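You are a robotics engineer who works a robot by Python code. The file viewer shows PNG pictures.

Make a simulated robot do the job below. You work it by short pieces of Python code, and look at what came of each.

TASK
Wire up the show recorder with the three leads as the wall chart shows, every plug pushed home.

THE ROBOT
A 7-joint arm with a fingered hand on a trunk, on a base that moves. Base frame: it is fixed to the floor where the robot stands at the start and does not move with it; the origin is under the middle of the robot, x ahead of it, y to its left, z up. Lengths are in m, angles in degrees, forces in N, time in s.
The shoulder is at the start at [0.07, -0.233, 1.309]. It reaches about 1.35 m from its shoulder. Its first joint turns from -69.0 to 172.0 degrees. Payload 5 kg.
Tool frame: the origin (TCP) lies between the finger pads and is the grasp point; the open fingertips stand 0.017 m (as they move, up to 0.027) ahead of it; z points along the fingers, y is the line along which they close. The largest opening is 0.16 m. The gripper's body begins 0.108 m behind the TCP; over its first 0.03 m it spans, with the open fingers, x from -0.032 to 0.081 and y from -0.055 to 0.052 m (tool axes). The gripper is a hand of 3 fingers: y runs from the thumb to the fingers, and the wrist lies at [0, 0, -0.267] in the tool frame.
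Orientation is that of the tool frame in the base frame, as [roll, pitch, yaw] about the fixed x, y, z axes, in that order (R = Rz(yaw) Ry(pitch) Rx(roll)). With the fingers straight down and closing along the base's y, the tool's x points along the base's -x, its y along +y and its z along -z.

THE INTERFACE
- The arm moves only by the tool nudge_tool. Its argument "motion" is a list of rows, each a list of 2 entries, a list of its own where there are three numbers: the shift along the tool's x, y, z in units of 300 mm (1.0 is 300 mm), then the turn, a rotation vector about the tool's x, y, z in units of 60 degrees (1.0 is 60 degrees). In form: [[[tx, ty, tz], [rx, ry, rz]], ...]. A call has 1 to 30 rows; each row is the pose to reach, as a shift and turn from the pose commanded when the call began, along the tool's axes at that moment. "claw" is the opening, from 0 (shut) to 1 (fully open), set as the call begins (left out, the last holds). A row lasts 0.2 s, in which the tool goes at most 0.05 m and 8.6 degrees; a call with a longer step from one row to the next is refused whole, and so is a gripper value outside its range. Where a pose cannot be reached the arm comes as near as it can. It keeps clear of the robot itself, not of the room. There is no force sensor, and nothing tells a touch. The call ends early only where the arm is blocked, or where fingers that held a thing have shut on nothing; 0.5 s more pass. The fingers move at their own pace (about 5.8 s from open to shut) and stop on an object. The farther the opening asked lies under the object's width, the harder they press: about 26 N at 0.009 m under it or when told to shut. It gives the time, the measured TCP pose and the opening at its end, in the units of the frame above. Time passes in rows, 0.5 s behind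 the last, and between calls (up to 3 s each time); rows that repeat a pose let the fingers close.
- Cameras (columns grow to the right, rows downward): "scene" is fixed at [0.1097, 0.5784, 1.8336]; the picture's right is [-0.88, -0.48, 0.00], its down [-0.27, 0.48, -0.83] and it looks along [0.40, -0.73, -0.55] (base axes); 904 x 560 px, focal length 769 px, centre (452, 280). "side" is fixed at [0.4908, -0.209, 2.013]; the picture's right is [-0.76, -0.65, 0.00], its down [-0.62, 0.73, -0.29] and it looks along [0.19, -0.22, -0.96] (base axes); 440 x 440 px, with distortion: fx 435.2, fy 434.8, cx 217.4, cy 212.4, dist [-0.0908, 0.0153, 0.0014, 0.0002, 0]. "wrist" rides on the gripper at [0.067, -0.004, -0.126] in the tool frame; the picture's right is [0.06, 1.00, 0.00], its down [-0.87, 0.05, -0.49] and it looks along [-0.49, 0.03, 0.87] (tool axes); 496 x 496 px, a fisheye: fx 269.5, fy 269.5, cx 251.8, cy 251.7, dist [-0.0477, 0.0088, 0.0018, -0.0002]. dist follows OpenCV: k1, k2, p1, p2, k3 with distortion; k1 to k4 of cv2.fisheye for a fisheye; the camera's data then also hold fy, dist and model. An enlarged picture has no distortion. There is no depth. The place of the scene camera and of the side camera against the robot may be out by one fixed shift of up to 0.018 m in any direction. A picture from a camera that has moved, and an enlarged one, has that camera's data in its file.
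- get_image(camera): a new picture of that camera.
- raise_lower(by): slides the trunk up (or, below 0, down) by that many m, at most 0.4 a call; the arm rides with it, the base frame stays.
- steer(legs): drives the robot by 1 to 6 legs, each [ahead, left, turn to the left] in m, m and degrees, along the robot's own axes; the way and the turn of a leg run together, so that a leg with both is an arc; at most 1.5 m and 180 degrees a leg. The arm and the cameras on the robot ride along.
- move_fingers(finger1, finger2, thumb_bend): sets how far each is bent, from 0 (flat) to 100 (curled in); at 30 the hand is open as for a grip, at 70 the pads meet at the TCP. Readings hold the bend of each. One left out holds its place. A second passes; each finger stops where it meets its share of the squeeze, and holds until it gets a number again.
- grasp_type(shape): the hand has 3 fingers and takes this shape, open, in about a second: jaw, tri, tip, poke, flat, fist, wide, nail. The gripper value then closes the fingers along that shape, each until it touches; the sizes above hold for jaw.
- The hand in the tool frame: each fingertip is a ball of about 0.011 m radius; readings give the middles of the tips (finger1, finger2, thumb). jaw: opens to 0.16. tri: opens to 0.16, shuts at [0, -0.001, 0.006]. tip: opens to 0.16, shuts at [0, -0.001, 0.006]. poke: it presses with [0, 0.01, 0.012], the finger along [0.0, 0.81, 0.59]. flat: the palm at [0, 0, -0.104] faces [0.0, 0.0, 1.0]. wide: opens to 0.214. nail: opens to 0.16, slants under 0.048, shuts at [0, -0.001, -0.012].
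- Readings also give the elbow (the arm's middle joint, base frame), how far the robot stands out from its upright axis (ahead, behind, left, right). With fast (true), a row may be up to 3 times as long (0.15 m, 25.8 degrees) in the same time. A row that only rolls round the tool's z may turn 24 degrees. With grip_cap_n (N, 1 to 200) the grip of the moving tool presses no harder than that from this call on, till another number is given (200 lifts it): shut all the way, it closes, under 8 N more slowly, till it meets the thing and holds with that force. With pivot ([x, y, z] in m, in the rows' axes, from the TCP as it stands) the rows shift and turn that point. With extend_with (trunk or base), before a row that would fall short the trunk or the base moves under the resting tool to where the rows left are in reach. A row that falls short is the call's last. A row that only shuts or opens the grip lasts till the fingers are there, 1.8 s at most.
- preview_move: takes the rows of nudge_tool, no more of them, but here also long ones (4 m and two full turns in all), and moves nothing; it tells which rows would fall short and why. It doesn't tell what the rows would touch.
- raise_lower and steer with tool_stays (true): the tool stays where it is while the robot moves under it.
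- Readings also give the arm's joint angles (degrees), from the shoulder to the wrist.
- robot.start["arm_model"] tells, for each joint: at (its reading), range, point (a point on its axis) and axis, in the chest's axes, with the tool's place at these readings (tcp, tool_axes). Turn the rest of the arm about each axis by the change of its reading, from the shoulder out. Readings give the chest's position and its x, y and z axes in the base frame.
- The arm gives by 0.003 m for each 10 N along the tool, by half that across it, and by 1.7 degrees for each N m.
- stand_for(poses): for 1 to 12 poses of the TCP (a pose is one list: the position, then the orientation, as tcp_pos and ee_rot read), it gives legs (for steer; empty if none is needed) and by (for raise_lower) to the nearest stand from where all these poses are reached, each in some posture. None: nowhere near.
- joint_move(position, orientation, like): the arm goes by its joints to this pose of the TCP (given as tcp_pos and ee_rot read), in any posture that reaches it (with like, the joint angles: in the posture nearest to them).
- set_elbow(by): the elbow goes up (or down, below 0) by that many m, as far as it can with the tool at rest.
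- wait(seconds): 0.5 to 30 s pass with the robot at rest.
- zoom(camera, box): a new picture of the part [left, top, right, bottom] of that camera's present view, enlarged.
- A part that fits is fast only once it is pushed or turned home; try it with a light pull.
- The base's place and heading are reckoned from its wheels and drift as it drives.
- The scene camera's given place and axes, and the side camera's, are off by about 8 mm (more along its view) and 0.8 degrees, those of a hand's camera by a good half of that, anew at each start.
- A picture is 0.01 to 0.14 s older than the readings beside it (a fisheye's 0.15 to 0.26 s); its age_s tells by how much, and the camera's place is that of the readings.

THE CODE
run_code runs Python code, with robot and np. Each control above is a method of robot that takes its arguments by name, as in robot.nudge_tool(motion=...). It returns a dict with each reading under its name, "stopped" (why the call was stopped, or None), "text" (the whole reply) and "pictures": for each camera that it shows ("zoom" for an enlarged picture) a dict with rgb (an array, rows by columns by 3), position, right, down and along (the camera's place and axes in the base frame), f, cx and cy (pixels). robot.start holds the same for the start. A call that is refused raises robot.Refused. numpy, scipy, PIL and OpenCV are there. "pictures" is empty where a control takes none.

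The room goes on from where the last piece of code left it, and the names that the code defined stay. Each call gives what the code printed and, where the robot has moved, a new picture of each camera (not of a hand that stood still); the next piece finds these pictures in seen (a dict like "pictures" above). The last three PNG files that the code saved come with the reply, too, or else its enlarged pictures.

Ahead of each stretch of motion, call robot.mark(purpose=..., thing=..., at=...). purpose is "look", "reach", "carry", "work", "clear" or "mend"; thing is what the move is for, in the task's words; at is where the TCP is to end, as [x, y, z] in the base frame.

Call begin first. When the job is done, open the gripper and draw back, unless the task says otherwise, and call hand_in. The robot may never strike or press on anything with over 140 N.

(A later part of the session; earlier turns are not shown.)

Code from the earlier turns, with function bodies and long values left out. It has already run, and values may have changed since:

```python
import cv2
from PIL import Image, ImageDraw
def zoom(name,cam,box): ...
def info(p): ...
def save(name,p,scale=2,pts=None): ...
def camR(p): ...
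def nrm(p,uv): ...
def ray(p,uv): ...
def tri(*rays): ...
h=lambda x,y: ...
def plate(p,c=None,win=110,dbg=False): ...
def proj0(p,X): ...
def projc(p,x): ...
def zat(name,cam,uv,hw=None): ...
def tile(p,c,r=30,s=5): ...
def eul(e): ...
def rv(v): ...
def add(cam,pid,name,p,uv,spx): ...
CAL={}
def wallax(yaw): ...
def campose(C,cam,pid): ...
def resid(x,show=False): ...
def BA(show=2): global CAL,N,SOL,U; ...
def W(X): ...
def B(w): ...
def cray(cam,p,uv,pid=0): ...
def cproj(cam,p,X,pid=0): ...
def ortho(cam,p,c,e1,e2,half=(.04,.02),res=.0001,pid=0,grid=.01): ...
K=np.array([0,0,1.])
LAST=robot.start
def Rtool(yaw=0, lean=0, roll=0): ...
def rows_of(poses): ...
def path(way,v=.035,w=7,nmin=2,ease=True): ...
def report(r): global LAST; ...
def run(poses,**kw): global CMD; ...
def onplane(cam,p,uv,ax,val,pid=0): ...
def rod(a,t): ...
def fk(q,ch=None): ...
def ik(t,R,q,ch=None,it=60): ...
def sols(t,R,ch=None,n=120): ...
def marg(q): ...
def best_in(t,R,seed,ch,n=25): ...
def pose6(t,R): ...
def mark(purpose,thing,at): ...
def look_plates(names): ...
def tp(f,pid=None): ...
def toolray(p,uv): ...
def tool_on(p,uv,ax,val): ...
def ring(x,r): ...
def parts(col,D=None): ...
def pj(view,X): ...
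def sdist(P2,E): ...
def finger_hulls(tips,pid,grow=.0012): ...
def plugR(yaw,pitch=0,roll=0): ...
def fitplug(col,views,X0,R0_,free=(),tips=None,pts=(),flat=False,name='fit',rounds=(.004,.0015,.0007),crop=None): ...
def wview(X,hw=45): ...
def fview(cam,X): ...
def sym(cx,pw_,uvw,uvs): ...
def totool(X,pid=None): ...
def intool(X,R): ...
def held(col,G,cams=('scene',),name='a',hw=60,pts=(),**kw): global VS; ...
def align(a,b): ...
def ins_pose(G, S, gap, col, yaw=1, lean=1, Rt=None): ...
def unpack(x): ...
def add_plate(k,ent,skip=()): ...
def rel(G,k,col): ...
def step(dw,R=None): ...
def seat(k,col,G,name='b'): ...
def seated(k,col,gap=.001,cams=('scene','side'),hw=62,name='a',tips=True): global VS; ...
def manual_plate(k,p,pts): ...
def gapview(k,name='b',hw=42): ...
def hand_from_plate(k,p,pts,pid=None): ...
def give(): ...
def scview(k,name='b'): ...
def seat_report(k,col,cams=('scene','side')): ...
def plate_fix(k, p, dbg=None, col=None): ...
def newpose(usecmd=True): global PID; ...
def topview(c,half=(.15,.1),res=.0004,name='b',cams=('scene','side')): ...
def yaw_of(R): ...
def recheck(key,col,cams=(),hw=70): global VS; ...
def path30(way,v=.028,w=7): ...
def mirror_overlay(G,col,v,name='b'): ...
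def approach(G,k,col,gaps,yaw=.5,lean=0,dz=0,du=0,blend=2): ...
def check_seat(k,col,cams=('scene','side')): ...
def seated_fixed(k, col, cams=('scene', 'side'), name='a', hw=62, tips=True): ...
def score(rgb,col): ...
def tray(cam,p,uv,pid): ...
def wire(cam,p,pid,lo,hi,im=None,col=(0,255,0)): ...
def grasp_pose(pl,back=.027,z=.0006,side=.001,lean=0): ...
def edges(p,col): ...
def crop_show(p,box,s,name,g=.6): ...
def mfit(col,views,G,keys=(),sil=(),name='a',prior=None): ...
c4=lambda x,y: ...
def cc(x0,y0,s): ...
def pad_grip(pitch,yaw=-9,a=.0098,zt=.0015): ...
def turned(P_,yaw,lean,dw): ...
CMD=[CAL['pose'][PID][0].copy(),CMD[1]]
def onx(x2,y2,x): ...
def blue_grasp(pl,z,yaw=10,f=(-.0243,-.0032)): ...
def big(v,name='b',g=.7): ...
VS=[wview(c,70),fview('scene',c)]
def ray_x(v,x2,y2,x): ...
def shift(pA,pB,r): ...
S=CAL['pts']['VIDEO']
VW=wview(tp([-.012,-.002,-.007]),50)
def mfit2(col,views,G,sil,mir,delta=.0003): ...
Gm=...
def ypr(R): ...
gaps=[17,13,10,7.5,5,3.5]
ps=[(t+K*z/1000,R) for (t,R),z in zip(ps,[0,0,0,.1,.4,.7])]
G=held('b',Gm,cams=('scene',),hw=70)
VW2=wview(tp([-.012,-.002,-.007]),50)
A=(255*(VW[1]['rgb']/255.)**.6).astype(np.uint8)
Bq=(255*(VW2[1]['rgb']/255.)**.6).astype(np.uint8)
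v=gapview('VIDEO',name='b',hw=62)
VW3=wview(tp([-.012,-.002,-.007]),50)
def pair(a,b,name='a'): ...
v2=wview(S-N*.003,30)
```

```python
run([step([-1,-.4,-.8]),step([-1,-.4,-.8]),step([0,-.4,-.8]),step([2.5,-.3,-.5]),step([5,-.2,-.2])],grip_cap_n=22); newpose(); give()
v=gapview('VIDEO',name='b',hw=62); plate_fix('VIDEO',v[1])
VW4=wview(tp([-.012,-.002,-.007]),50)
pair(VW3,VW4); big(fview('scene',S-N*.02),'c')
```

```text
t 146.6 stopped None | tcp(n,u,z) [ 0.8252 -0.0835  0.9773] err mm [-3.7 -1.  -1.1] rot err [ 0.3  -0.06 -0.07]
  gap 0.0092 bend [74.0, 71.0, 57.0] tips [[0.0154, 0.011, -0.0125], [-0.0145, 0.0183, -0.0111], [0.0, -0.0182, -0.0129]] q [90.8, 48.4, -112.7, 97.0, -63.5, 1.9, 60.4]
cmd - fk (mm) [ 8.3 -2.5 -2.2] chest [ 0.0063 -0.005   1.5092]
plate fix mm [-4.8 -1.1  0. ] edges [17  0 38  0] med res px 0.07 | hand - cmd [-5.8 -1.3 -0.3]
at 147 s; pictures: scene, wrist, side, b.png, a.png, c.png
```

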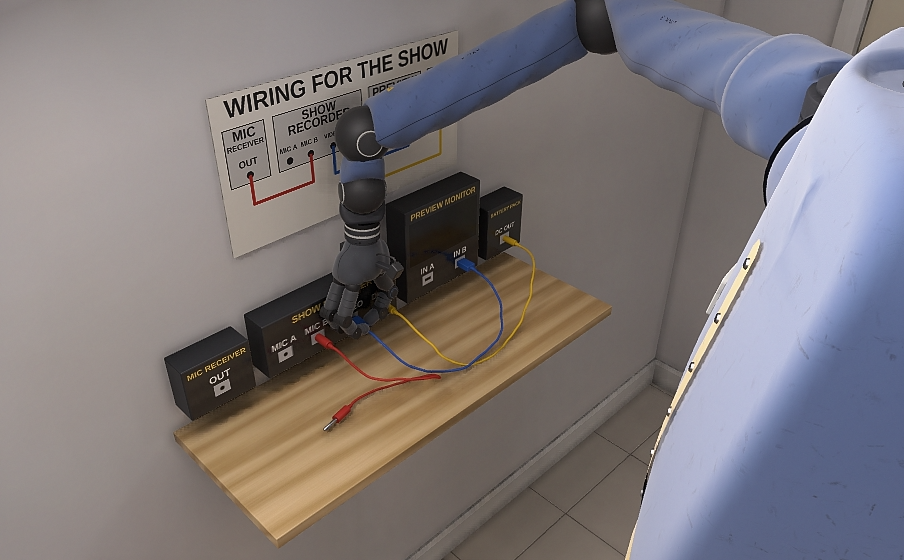

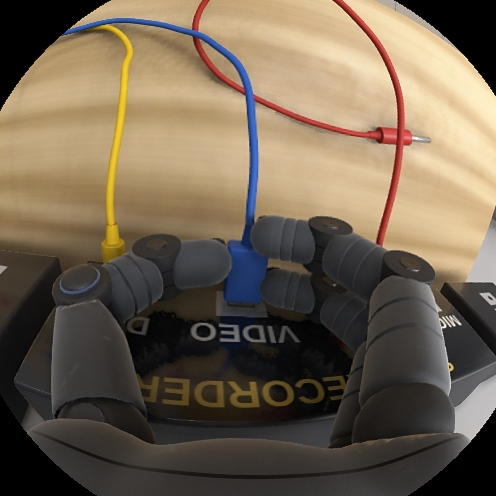

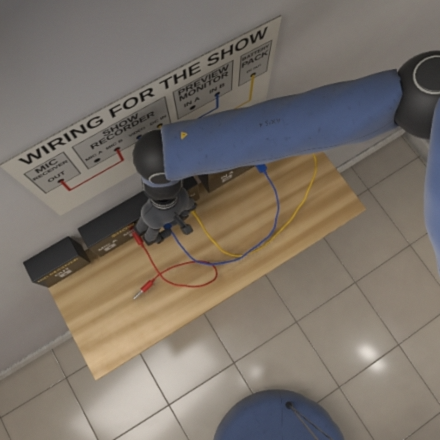

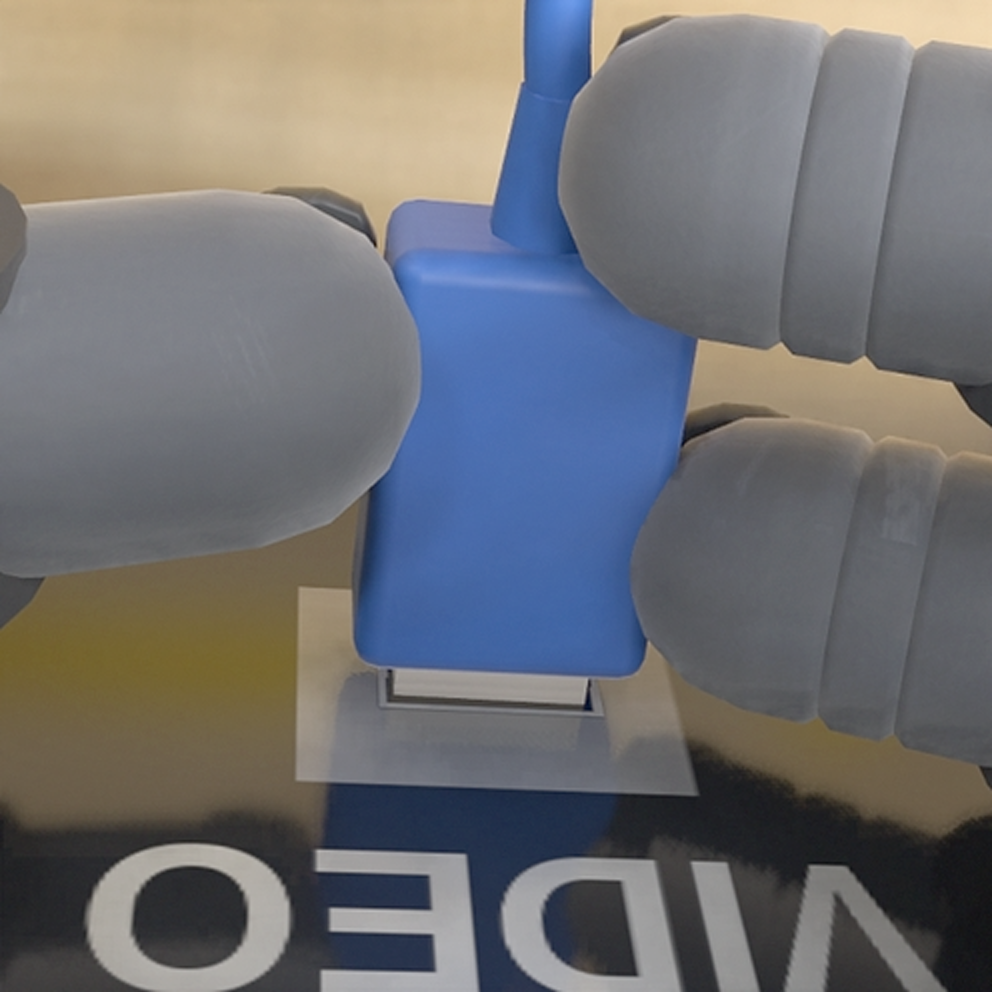

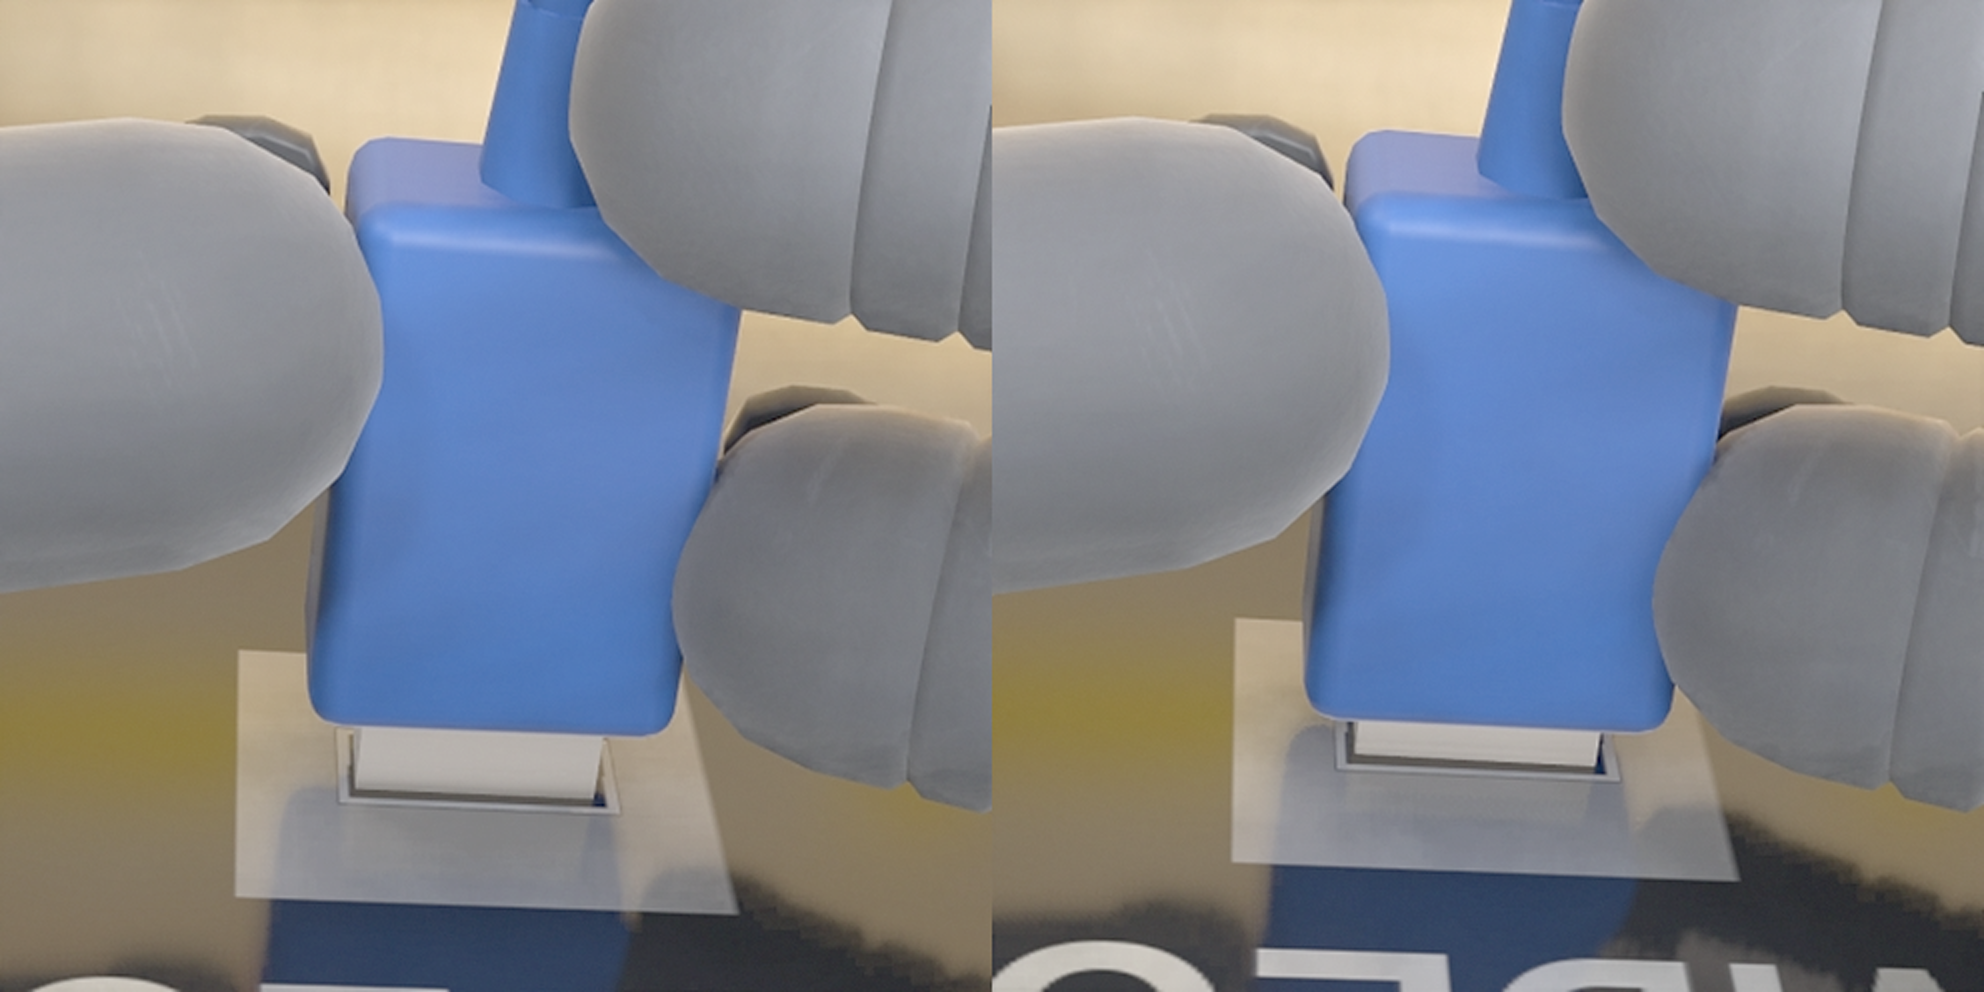

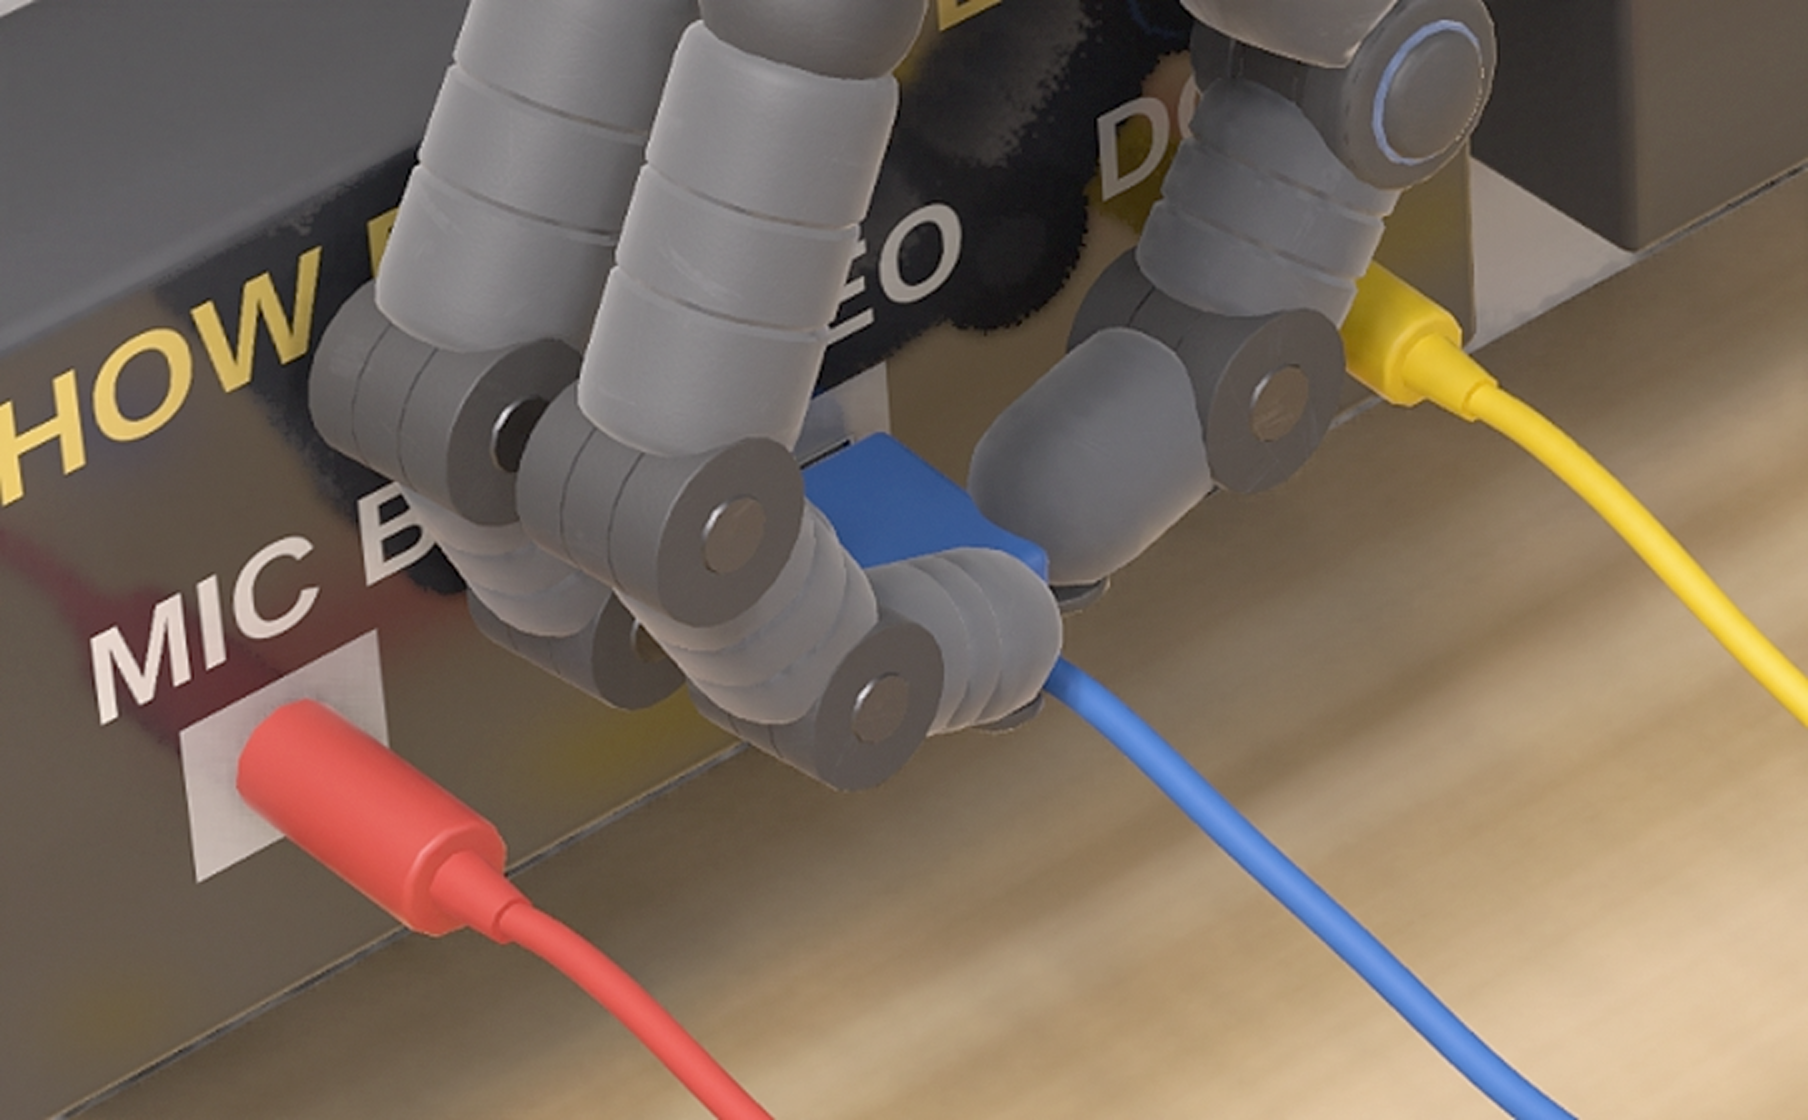

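```python
run([step([1.5,0,.2]),step([2.7,0,.4])]); newpose(False); give()
v=gapview('VIDEO',name='c',hw=62)
run([step([-3.5,-.5,0]),step([-5,-.7,0])]); 
run([step([0,0,0]),step([0,0,0])],claw=.185); newpose(); give()
v=gapview('VIDEO',name='b',hw=62); VP=v
X,R=seated('VIDEO','b',gap=.0025); G=intool(X,R)
```

```text
t 147.2 stopped None | tcp(n,u,z) [ 0.8269 -0.0839  0.9771] err mm [-4.7 -1.4 -1.7] rot err [ 0.3  -0.06 -0.07]
  gap 0.0091 bend [74.0, 72.0, 57.0] tips [[0.0154, 0.011, -0.0125], [-0.0145, 0.0183, -0.0111], [0.0, -0.0182, -0.0129]] q [90.8, 48.3, -112.6, 96.7, -63.5, 1.9, 60.4]
cmd - fk (mm) [ 8.  -3.  -2.5] chest [ 0.0069 -0.0052  1.5092]
t 147.8 stopped None | tcp(n,u,z) [ 0.8257 -0.0828  0.9776] err mm [-0.9  0.4 -1.2] rot err [ 0.09 -0.17  0.02]
  gap 0.0089 bend [74.0, 72.0, 57.0] tips [[0.0154, 0.011, -0.0125], [-0.0153, 0.0169, -0.0114], [0.0, -0.0182, -0.0129]] q [90.8, 48.6, -112.5, 97.2, -63.5, 1.7, 60.6]
t 149.2 stopped None | tcp(n,u,z) [ 0.8266 -0.0831  0.9772] err mm [ 0.   0.  -1.6] rot err [ 0.1  -0.06 -0.07]
  gap 0.0299 bend [68.0, 68.0, 53.0] tips [[0.0156, 0.026, -0.012], [-0.0147, 0.0243, -0.0117], [-0.0002, -0.0274, -0.0132]] q [90.9, 48.5, -112.5, 97.2, -63.6, 1.8, 60.5]
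cmd - fk (mm) [ 5.6 -4.  -4.5] chest [ 0.0086 -0.0058  1.5093]
a front [ 0.852  -0.084   0.9848] yaw 0.1 pitch-up 2.8 roll 4.7 {} n [668, 218, 174] rms [0.2, 0.12, 0.34]
front - socket mm [-0.1  0.4  0. ]
plug front in tool [-0.0251 -0.0023 -0.0074] axis [-0.9934 -0.0795 -0.0832] yaw to fingers -4.6, pitch down -4.8
at 149 s; pictures: scene, wrist, side, c.png, b.png, a.png
```

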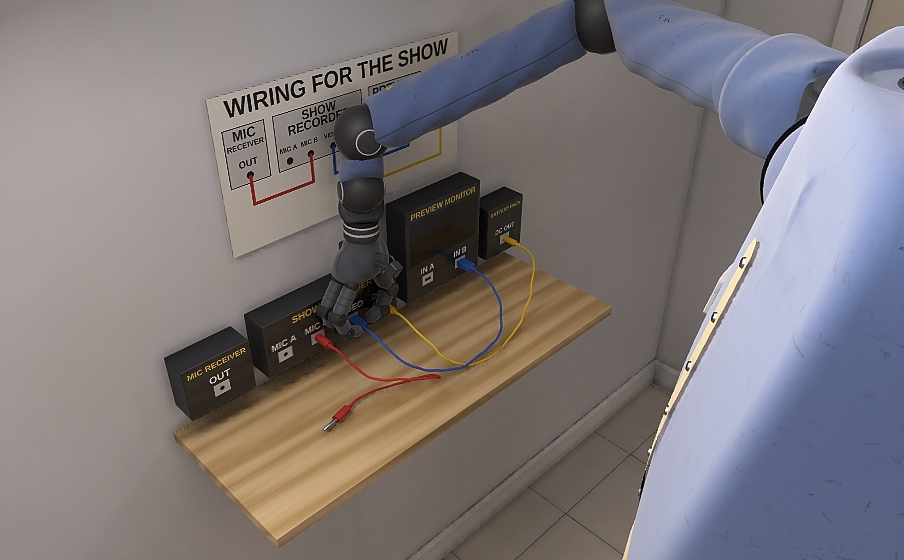

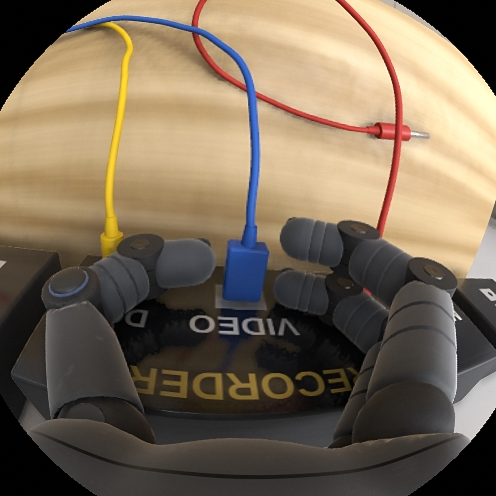

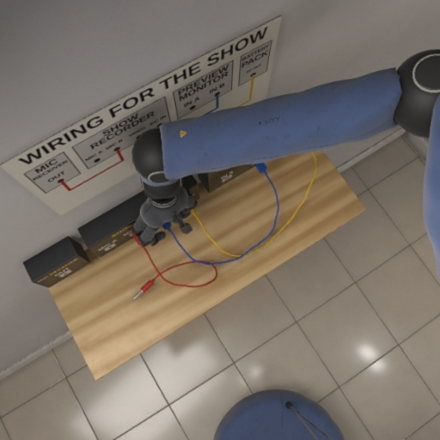

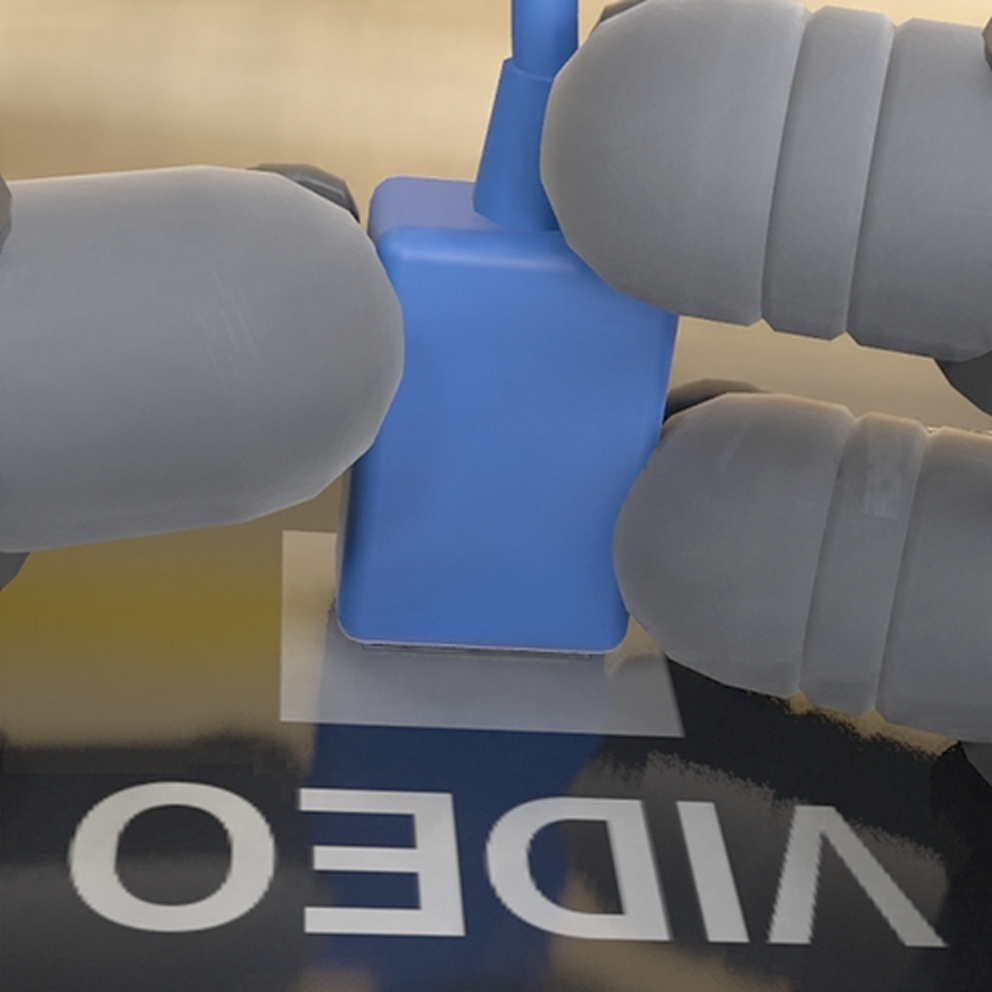

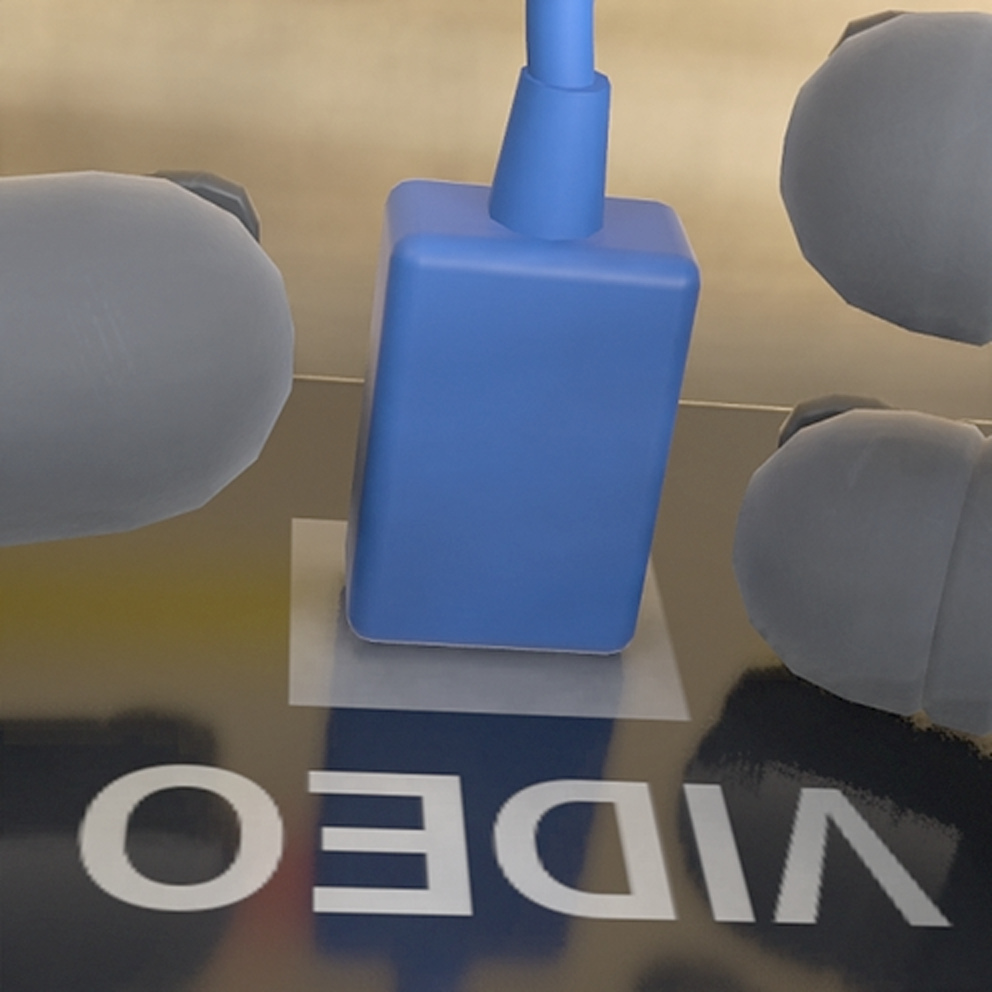

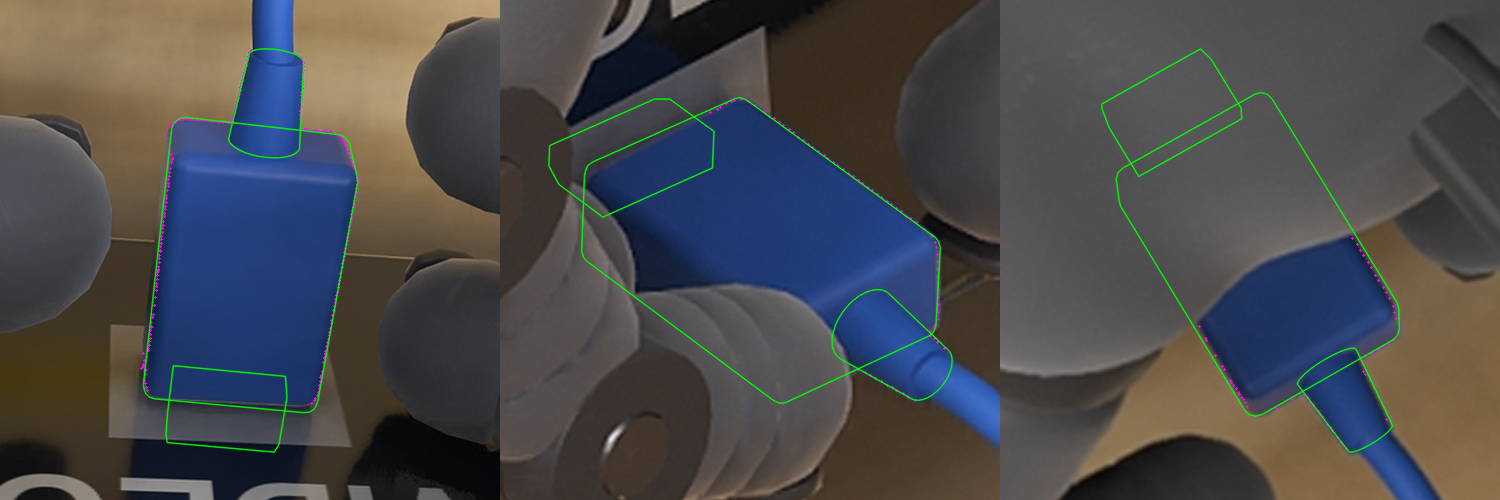

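```python
t=hand_from_plate('VIDEO',VP[1],[(292,518),(289,704),(689,720)]); print(W(CAL['pose'][PID][0]))
plate_fix('VIDEO',VP[1])
sil=[(0,0,h(*a)) for a in [(420,180),(470,184),(640,199),(668,204),(688,240),(701,275),(680,400),(660,520),(640,635),(615,653),(500,648),(380,641),(352,625),(345,560),(362,400),(380,240),(388,192)]]
sil+=[(0,1,h(*a)) for a in [(505,140),(609,130),(606,190)]]
VSc=fview('scene',S-N*.018); crop_show(VSc[1],(350,190,560,370),6,'c',.5)
VSd=fview('side',S-N*.018); print(VSd[1]['rgb'].shape); crop_show(VSd[1],(150,150,290,290),7,'b',.5)
G2=mfit2('b',[VP],G,sil,[]); rel(G2,'VIDEO','b')
_=seated_fixed('VIDEO','b')
```

```text
hand by plate [ 0.8265 -0.083   0.9784] res 0.09
[ 0.8266 -0.0832  0.9784]
plate fix mm [ 0.1  0.2 -0.4] edges [29  5 40  7] med res px 0.04 | hand - cmd [ 0.1  0.2 -0.8]
(440, 440, 3)
front [-0.0249 -0.0025 -0.0067] roll,pitch-down,yaw [-6.2 -1.1 -4.6] cost 15.4 hand off [0. 0. 0.] scale 0.9999
tip - socket (n,u,z) mm [ 8.8  0.6 -1.2] front [-0.2  0.5 -1.1]
   VIDEO wrist gap mm 0.2 contrast 103
   VIDEO scene gap mm 0.6 contrast 35
   VIDEO side gap mm 0.2 contrast 21
at 149 s; pictures: c.png, b.png, a.png
```

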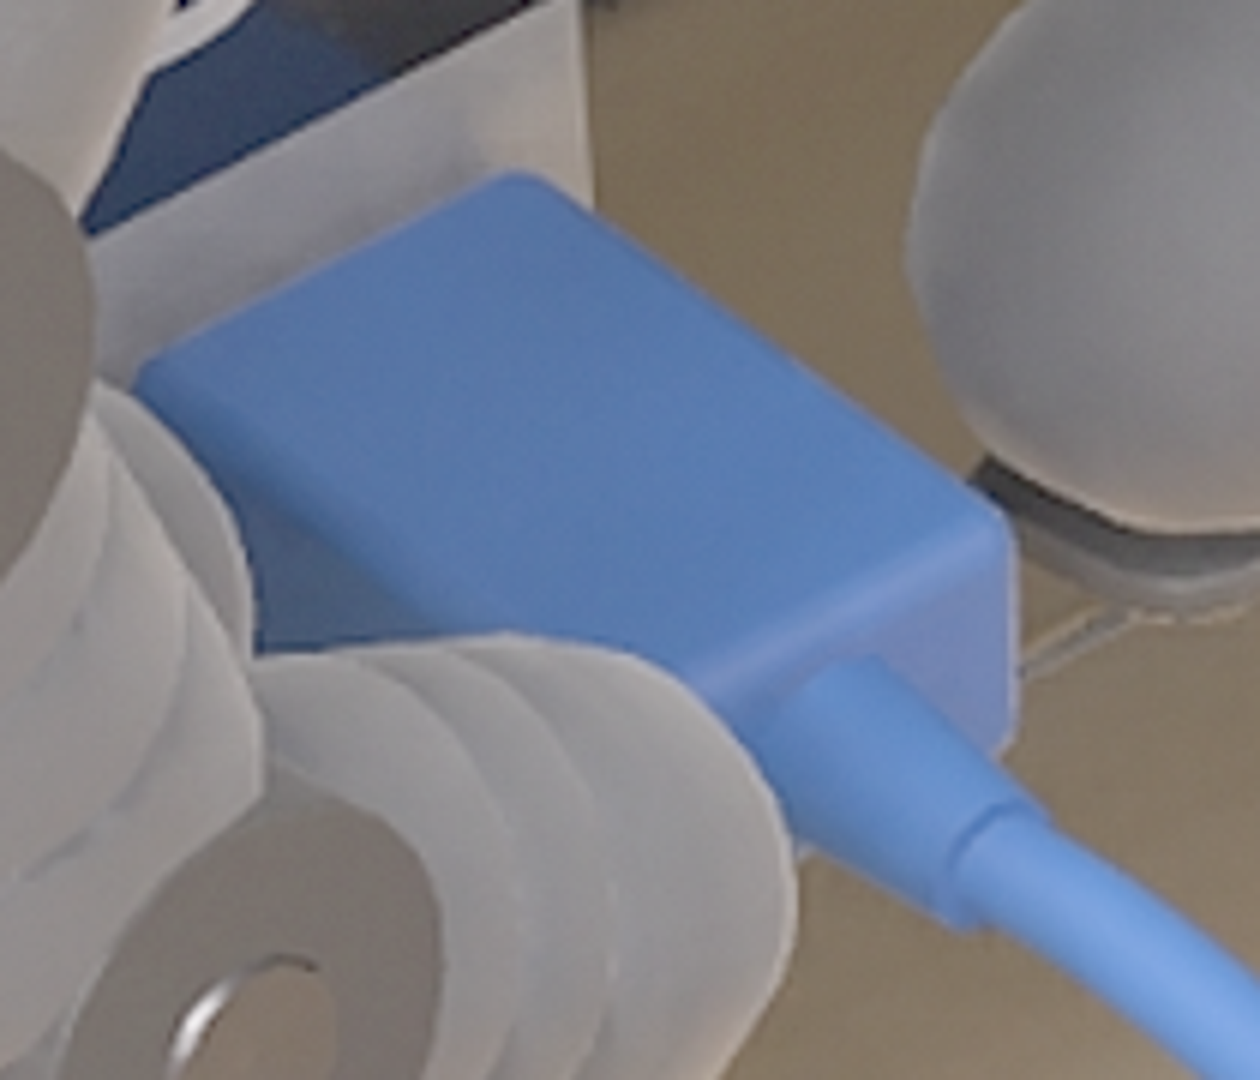

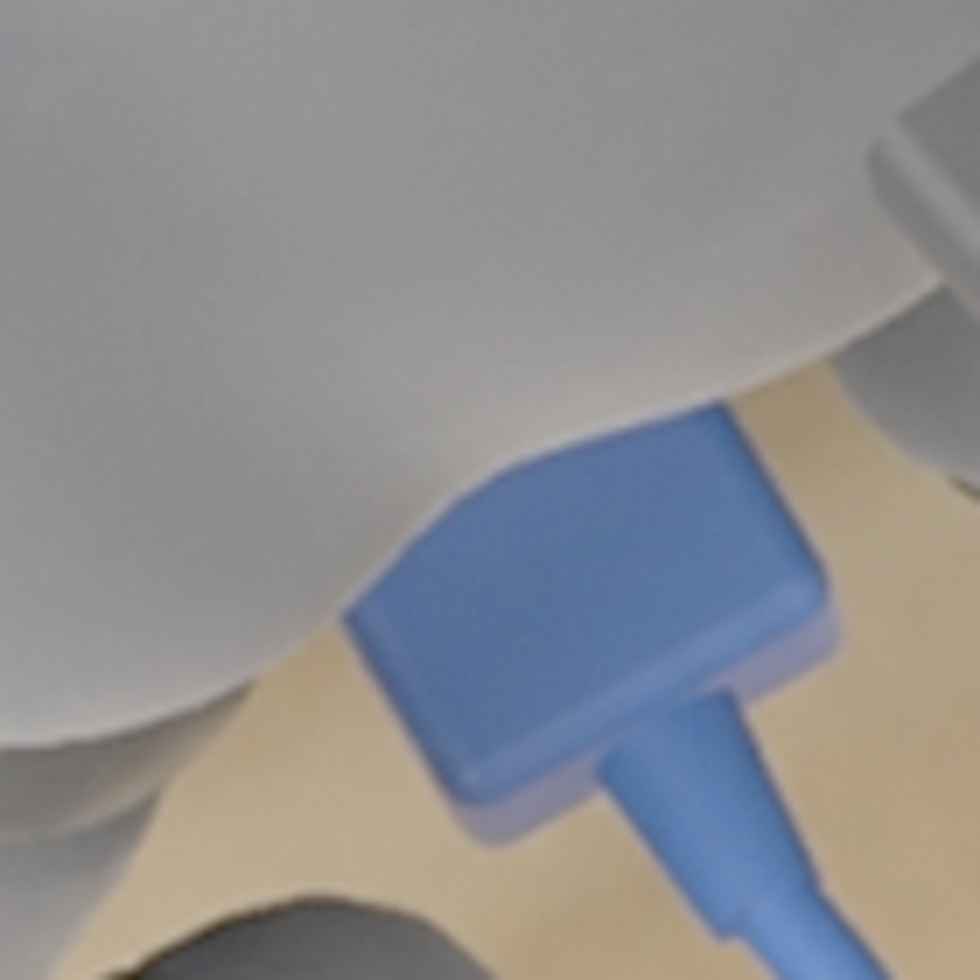

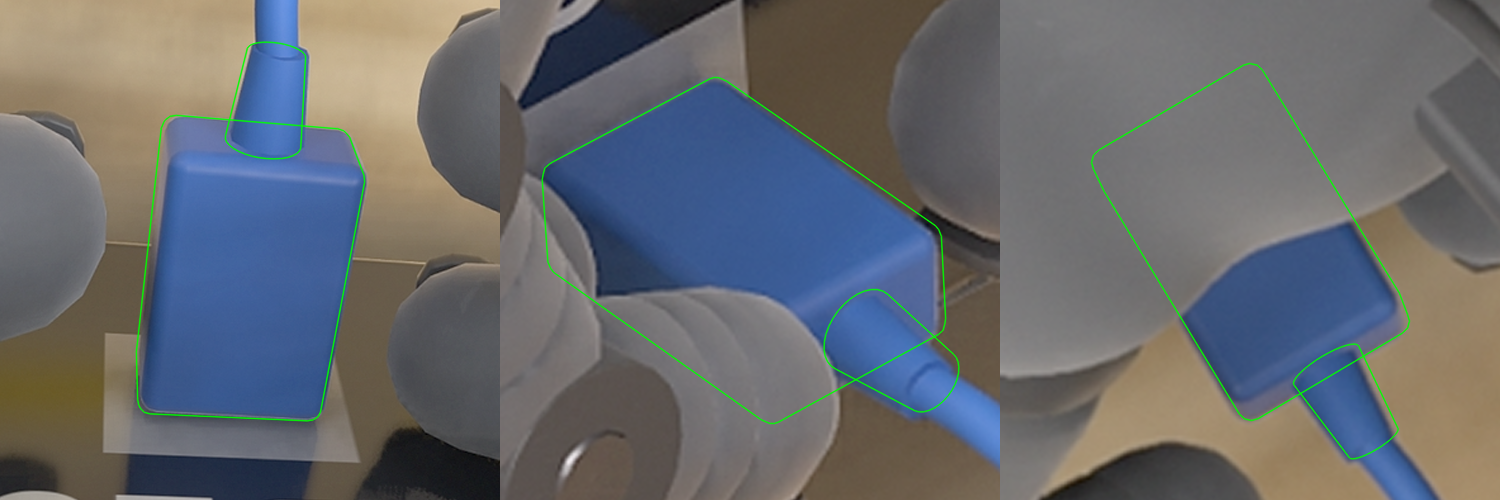

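```python
X=S+B(np.array([-.0005,.0003,-.0005]))
Rn=Rtool(6,4); tn=X-Rn@np.array([-.0268,-.003,-.0088])+K*.0005
print('shift',(W(tn-CMD[0])*1000).round(1))
mark('reach','blue lead plug in VIDEO',tn)
run(path([(tn,Rn)],w=5,nmin=3))
run([tuple(CMD)],claw=0,grip_cap_n=25)
newpose(); give()
v=gapview('VIDEO',name='b',hw=62); VP0=v; plate_fix('VIDEO',v[1])
_=seated_fixed('VIDEO','b'); print(totool(S))
```

```text
shift [-1.3 -0.7 -4.6]
t 150.4 stopped None | tcp(n,u,z) [ 0.8255 -0.0854  0.9729] err mm [ 0.2 -1.5 -1.3] rot err [-0.12  0.1  -0.36]
  gap 0.0299 bend [68.0, 68.0, 53.0] tips [[0.0156, 0.026, -0.012], [-0.0147, 0.0243, -0.0117], [-0.0002, -0.0274, -0.0132]] q [92.3, 46.5, -115.1, 100.4, -64.9, -6.3, 64.1]
t 152.1 stopped None | tcp(n,u,z) [ 0.8255 -0.0855  0.9728] err mm [ 0.2 -1.6 -1.4] rot err [-0.21  0.1  -0.16]
  gap 0.0117 bend [74.0, 72.0, 57.0] tips [[0.0148, 0.0124, -0.012], [-0.0155, 0.0171, -0.0121], [-0.0002, -0.0196, -0.0138]] q [92.2, 46.5, -115.1, 100.4, -64.9, -6.3, 64.1]
cmd - fk (mm) [ 6.2 -3.1 -4.3] chest [ 0.0093 -0.0047  1.5077]
plate fix mm [ 0.4  0.2 -1.1] edges [ 8  3 38  1] med res px 0.04 | hand - cmd [ 0.4 -0.2 -1.4]
   VIDEO wrist gap mm 0.0 contrast 66
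   VIDEO scene gap mm 0.4 contrast 14
   VIDEO side gap mm 5.7 contrast 6
[-0.027  -0.0031 -0.0103]
at 152 s; pictures: scene, wrist, side, b.png, a.png
```

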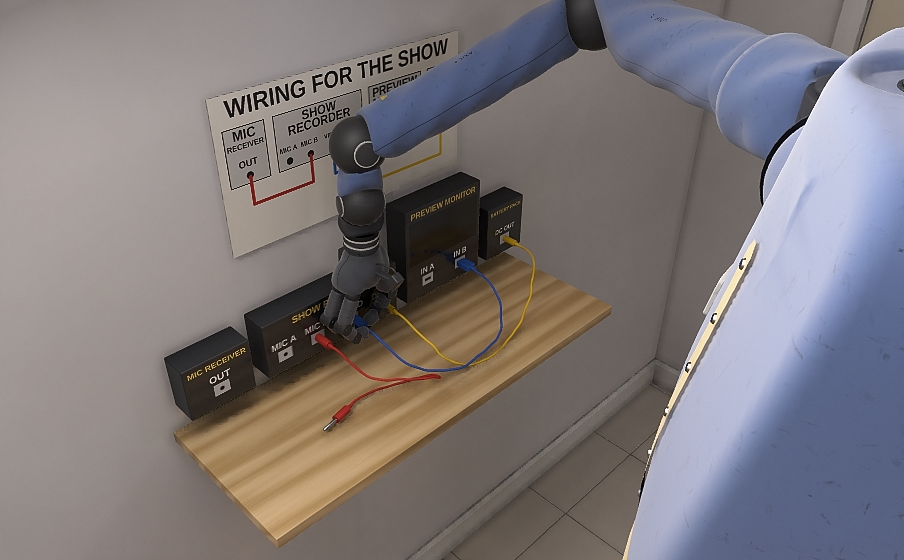

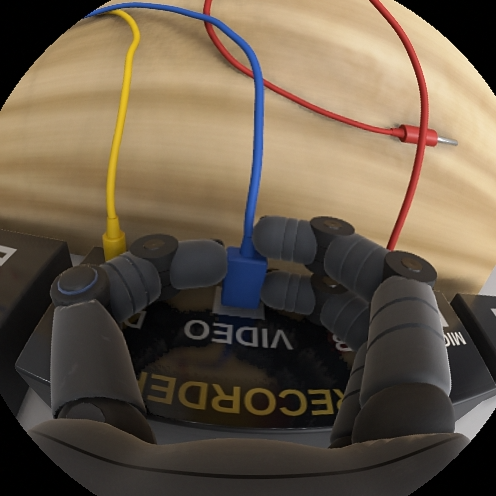

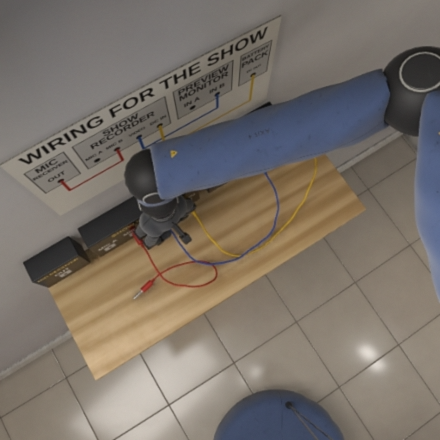

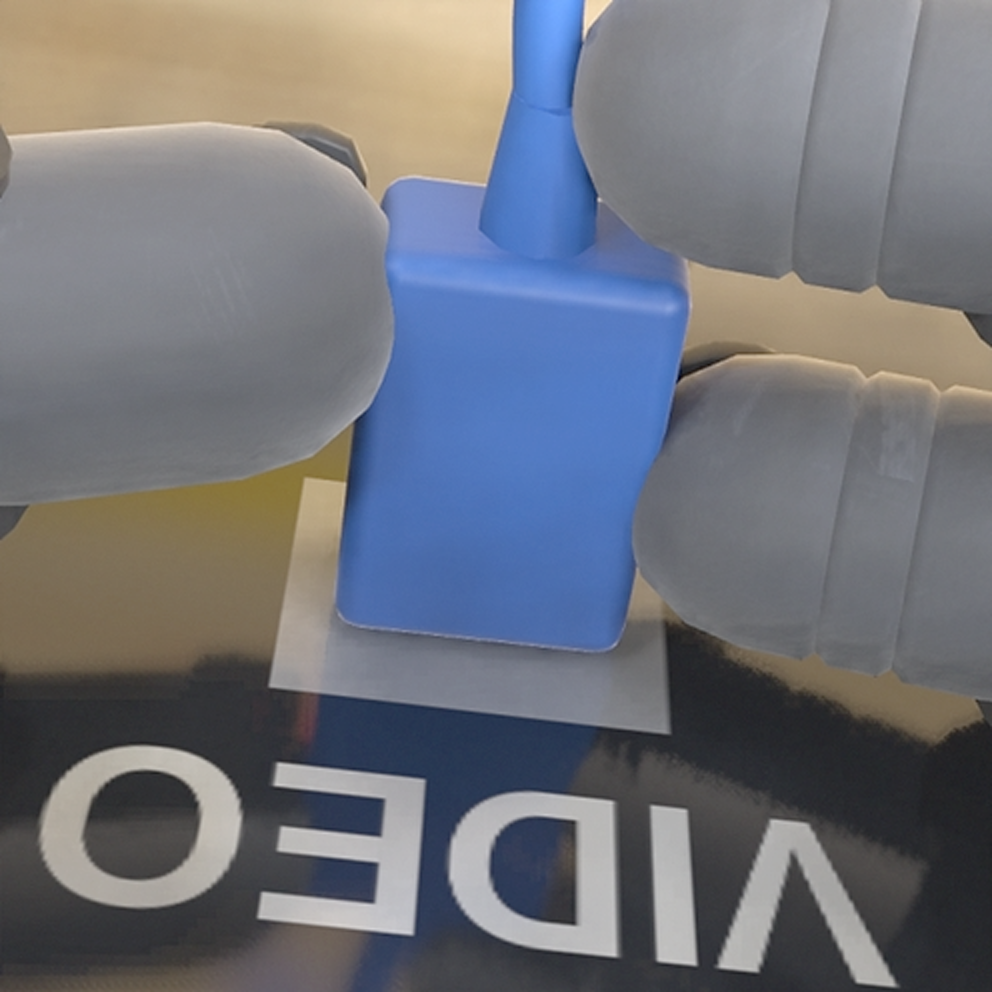

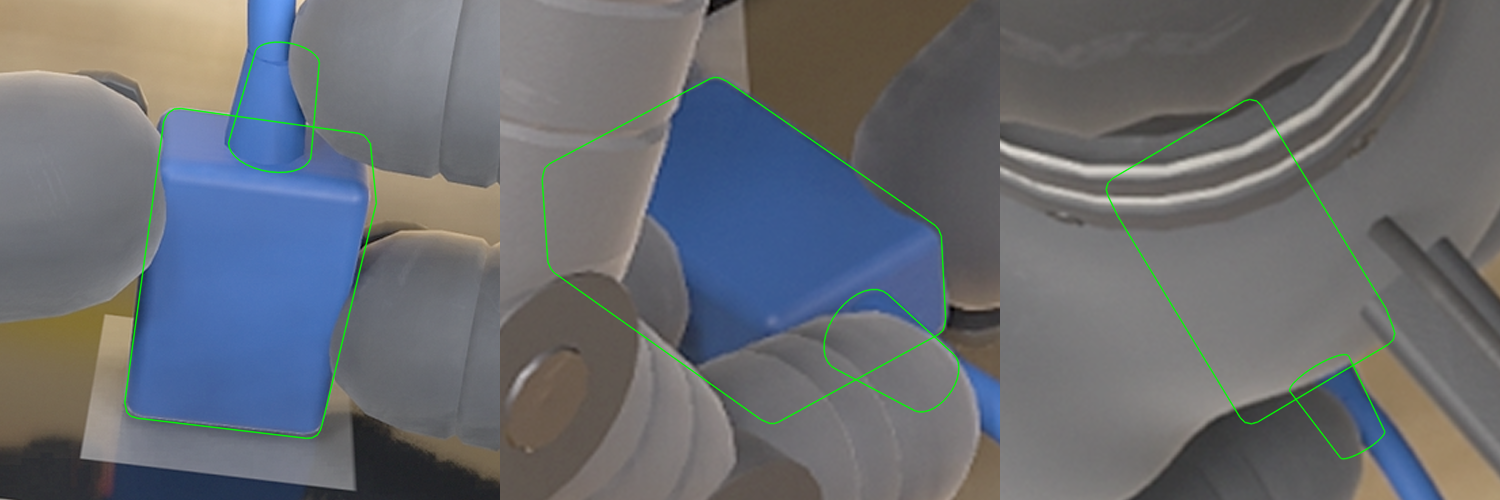

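```python
ps=[step([3,.5,.3]),step([6.5,.9,.5]),step([9.5,1.2,.6])]
mark('work','blue lead plug into VIDEO',ps[-1][0])
run(ps); newpose(False); give()
v=gapview('VIDEO',name='b',hw=62); VP1=v; plate_fix('VIDEO',v[1])
_=seated_fixed('VIDEO','b'); print(totool(S)); pair(VP0,VP1,'c')
```

```text
t 152.9 stopped None | tcp(n,u,z) [ 0.827  -0.0838  0.9744] err mm [-7.8 -1.2 -0.4] rot err [-0.11  0.1  -0.16]
  gap 0.0107 bend [74.0, 72.0, 57.0] tips [[0.0148, 0.0124, -0.012], [-0.0155, 0.0171, -0.0121], [-0.0002, -0.0196, -0.0138]] q [92.1, 46.2, -114.9, 99.6, -64.9, -6.0, 63.7]
cmd - fk (mm) [10.3 -3.7 -4. ] chest [ 0.0043 -0.0042  1.5076]
plate fix mm [-0.2 -0.3 -1.5] edges [ 1  3 36  0] med res px 0.03 | hand - cmd [-8.  -1.5 -1.9]
   VIDEO wrist gap mm -0.4 contrast 62
   VIDEO scene gap mm -0.1 contrast 12
   VIDEO side gap mm 0.0 contrast 6
[-0.0259 -0.0029 -0.0102]
at 153 s; pictures: scene, wrist, side, b.png, a.png, c.png
```

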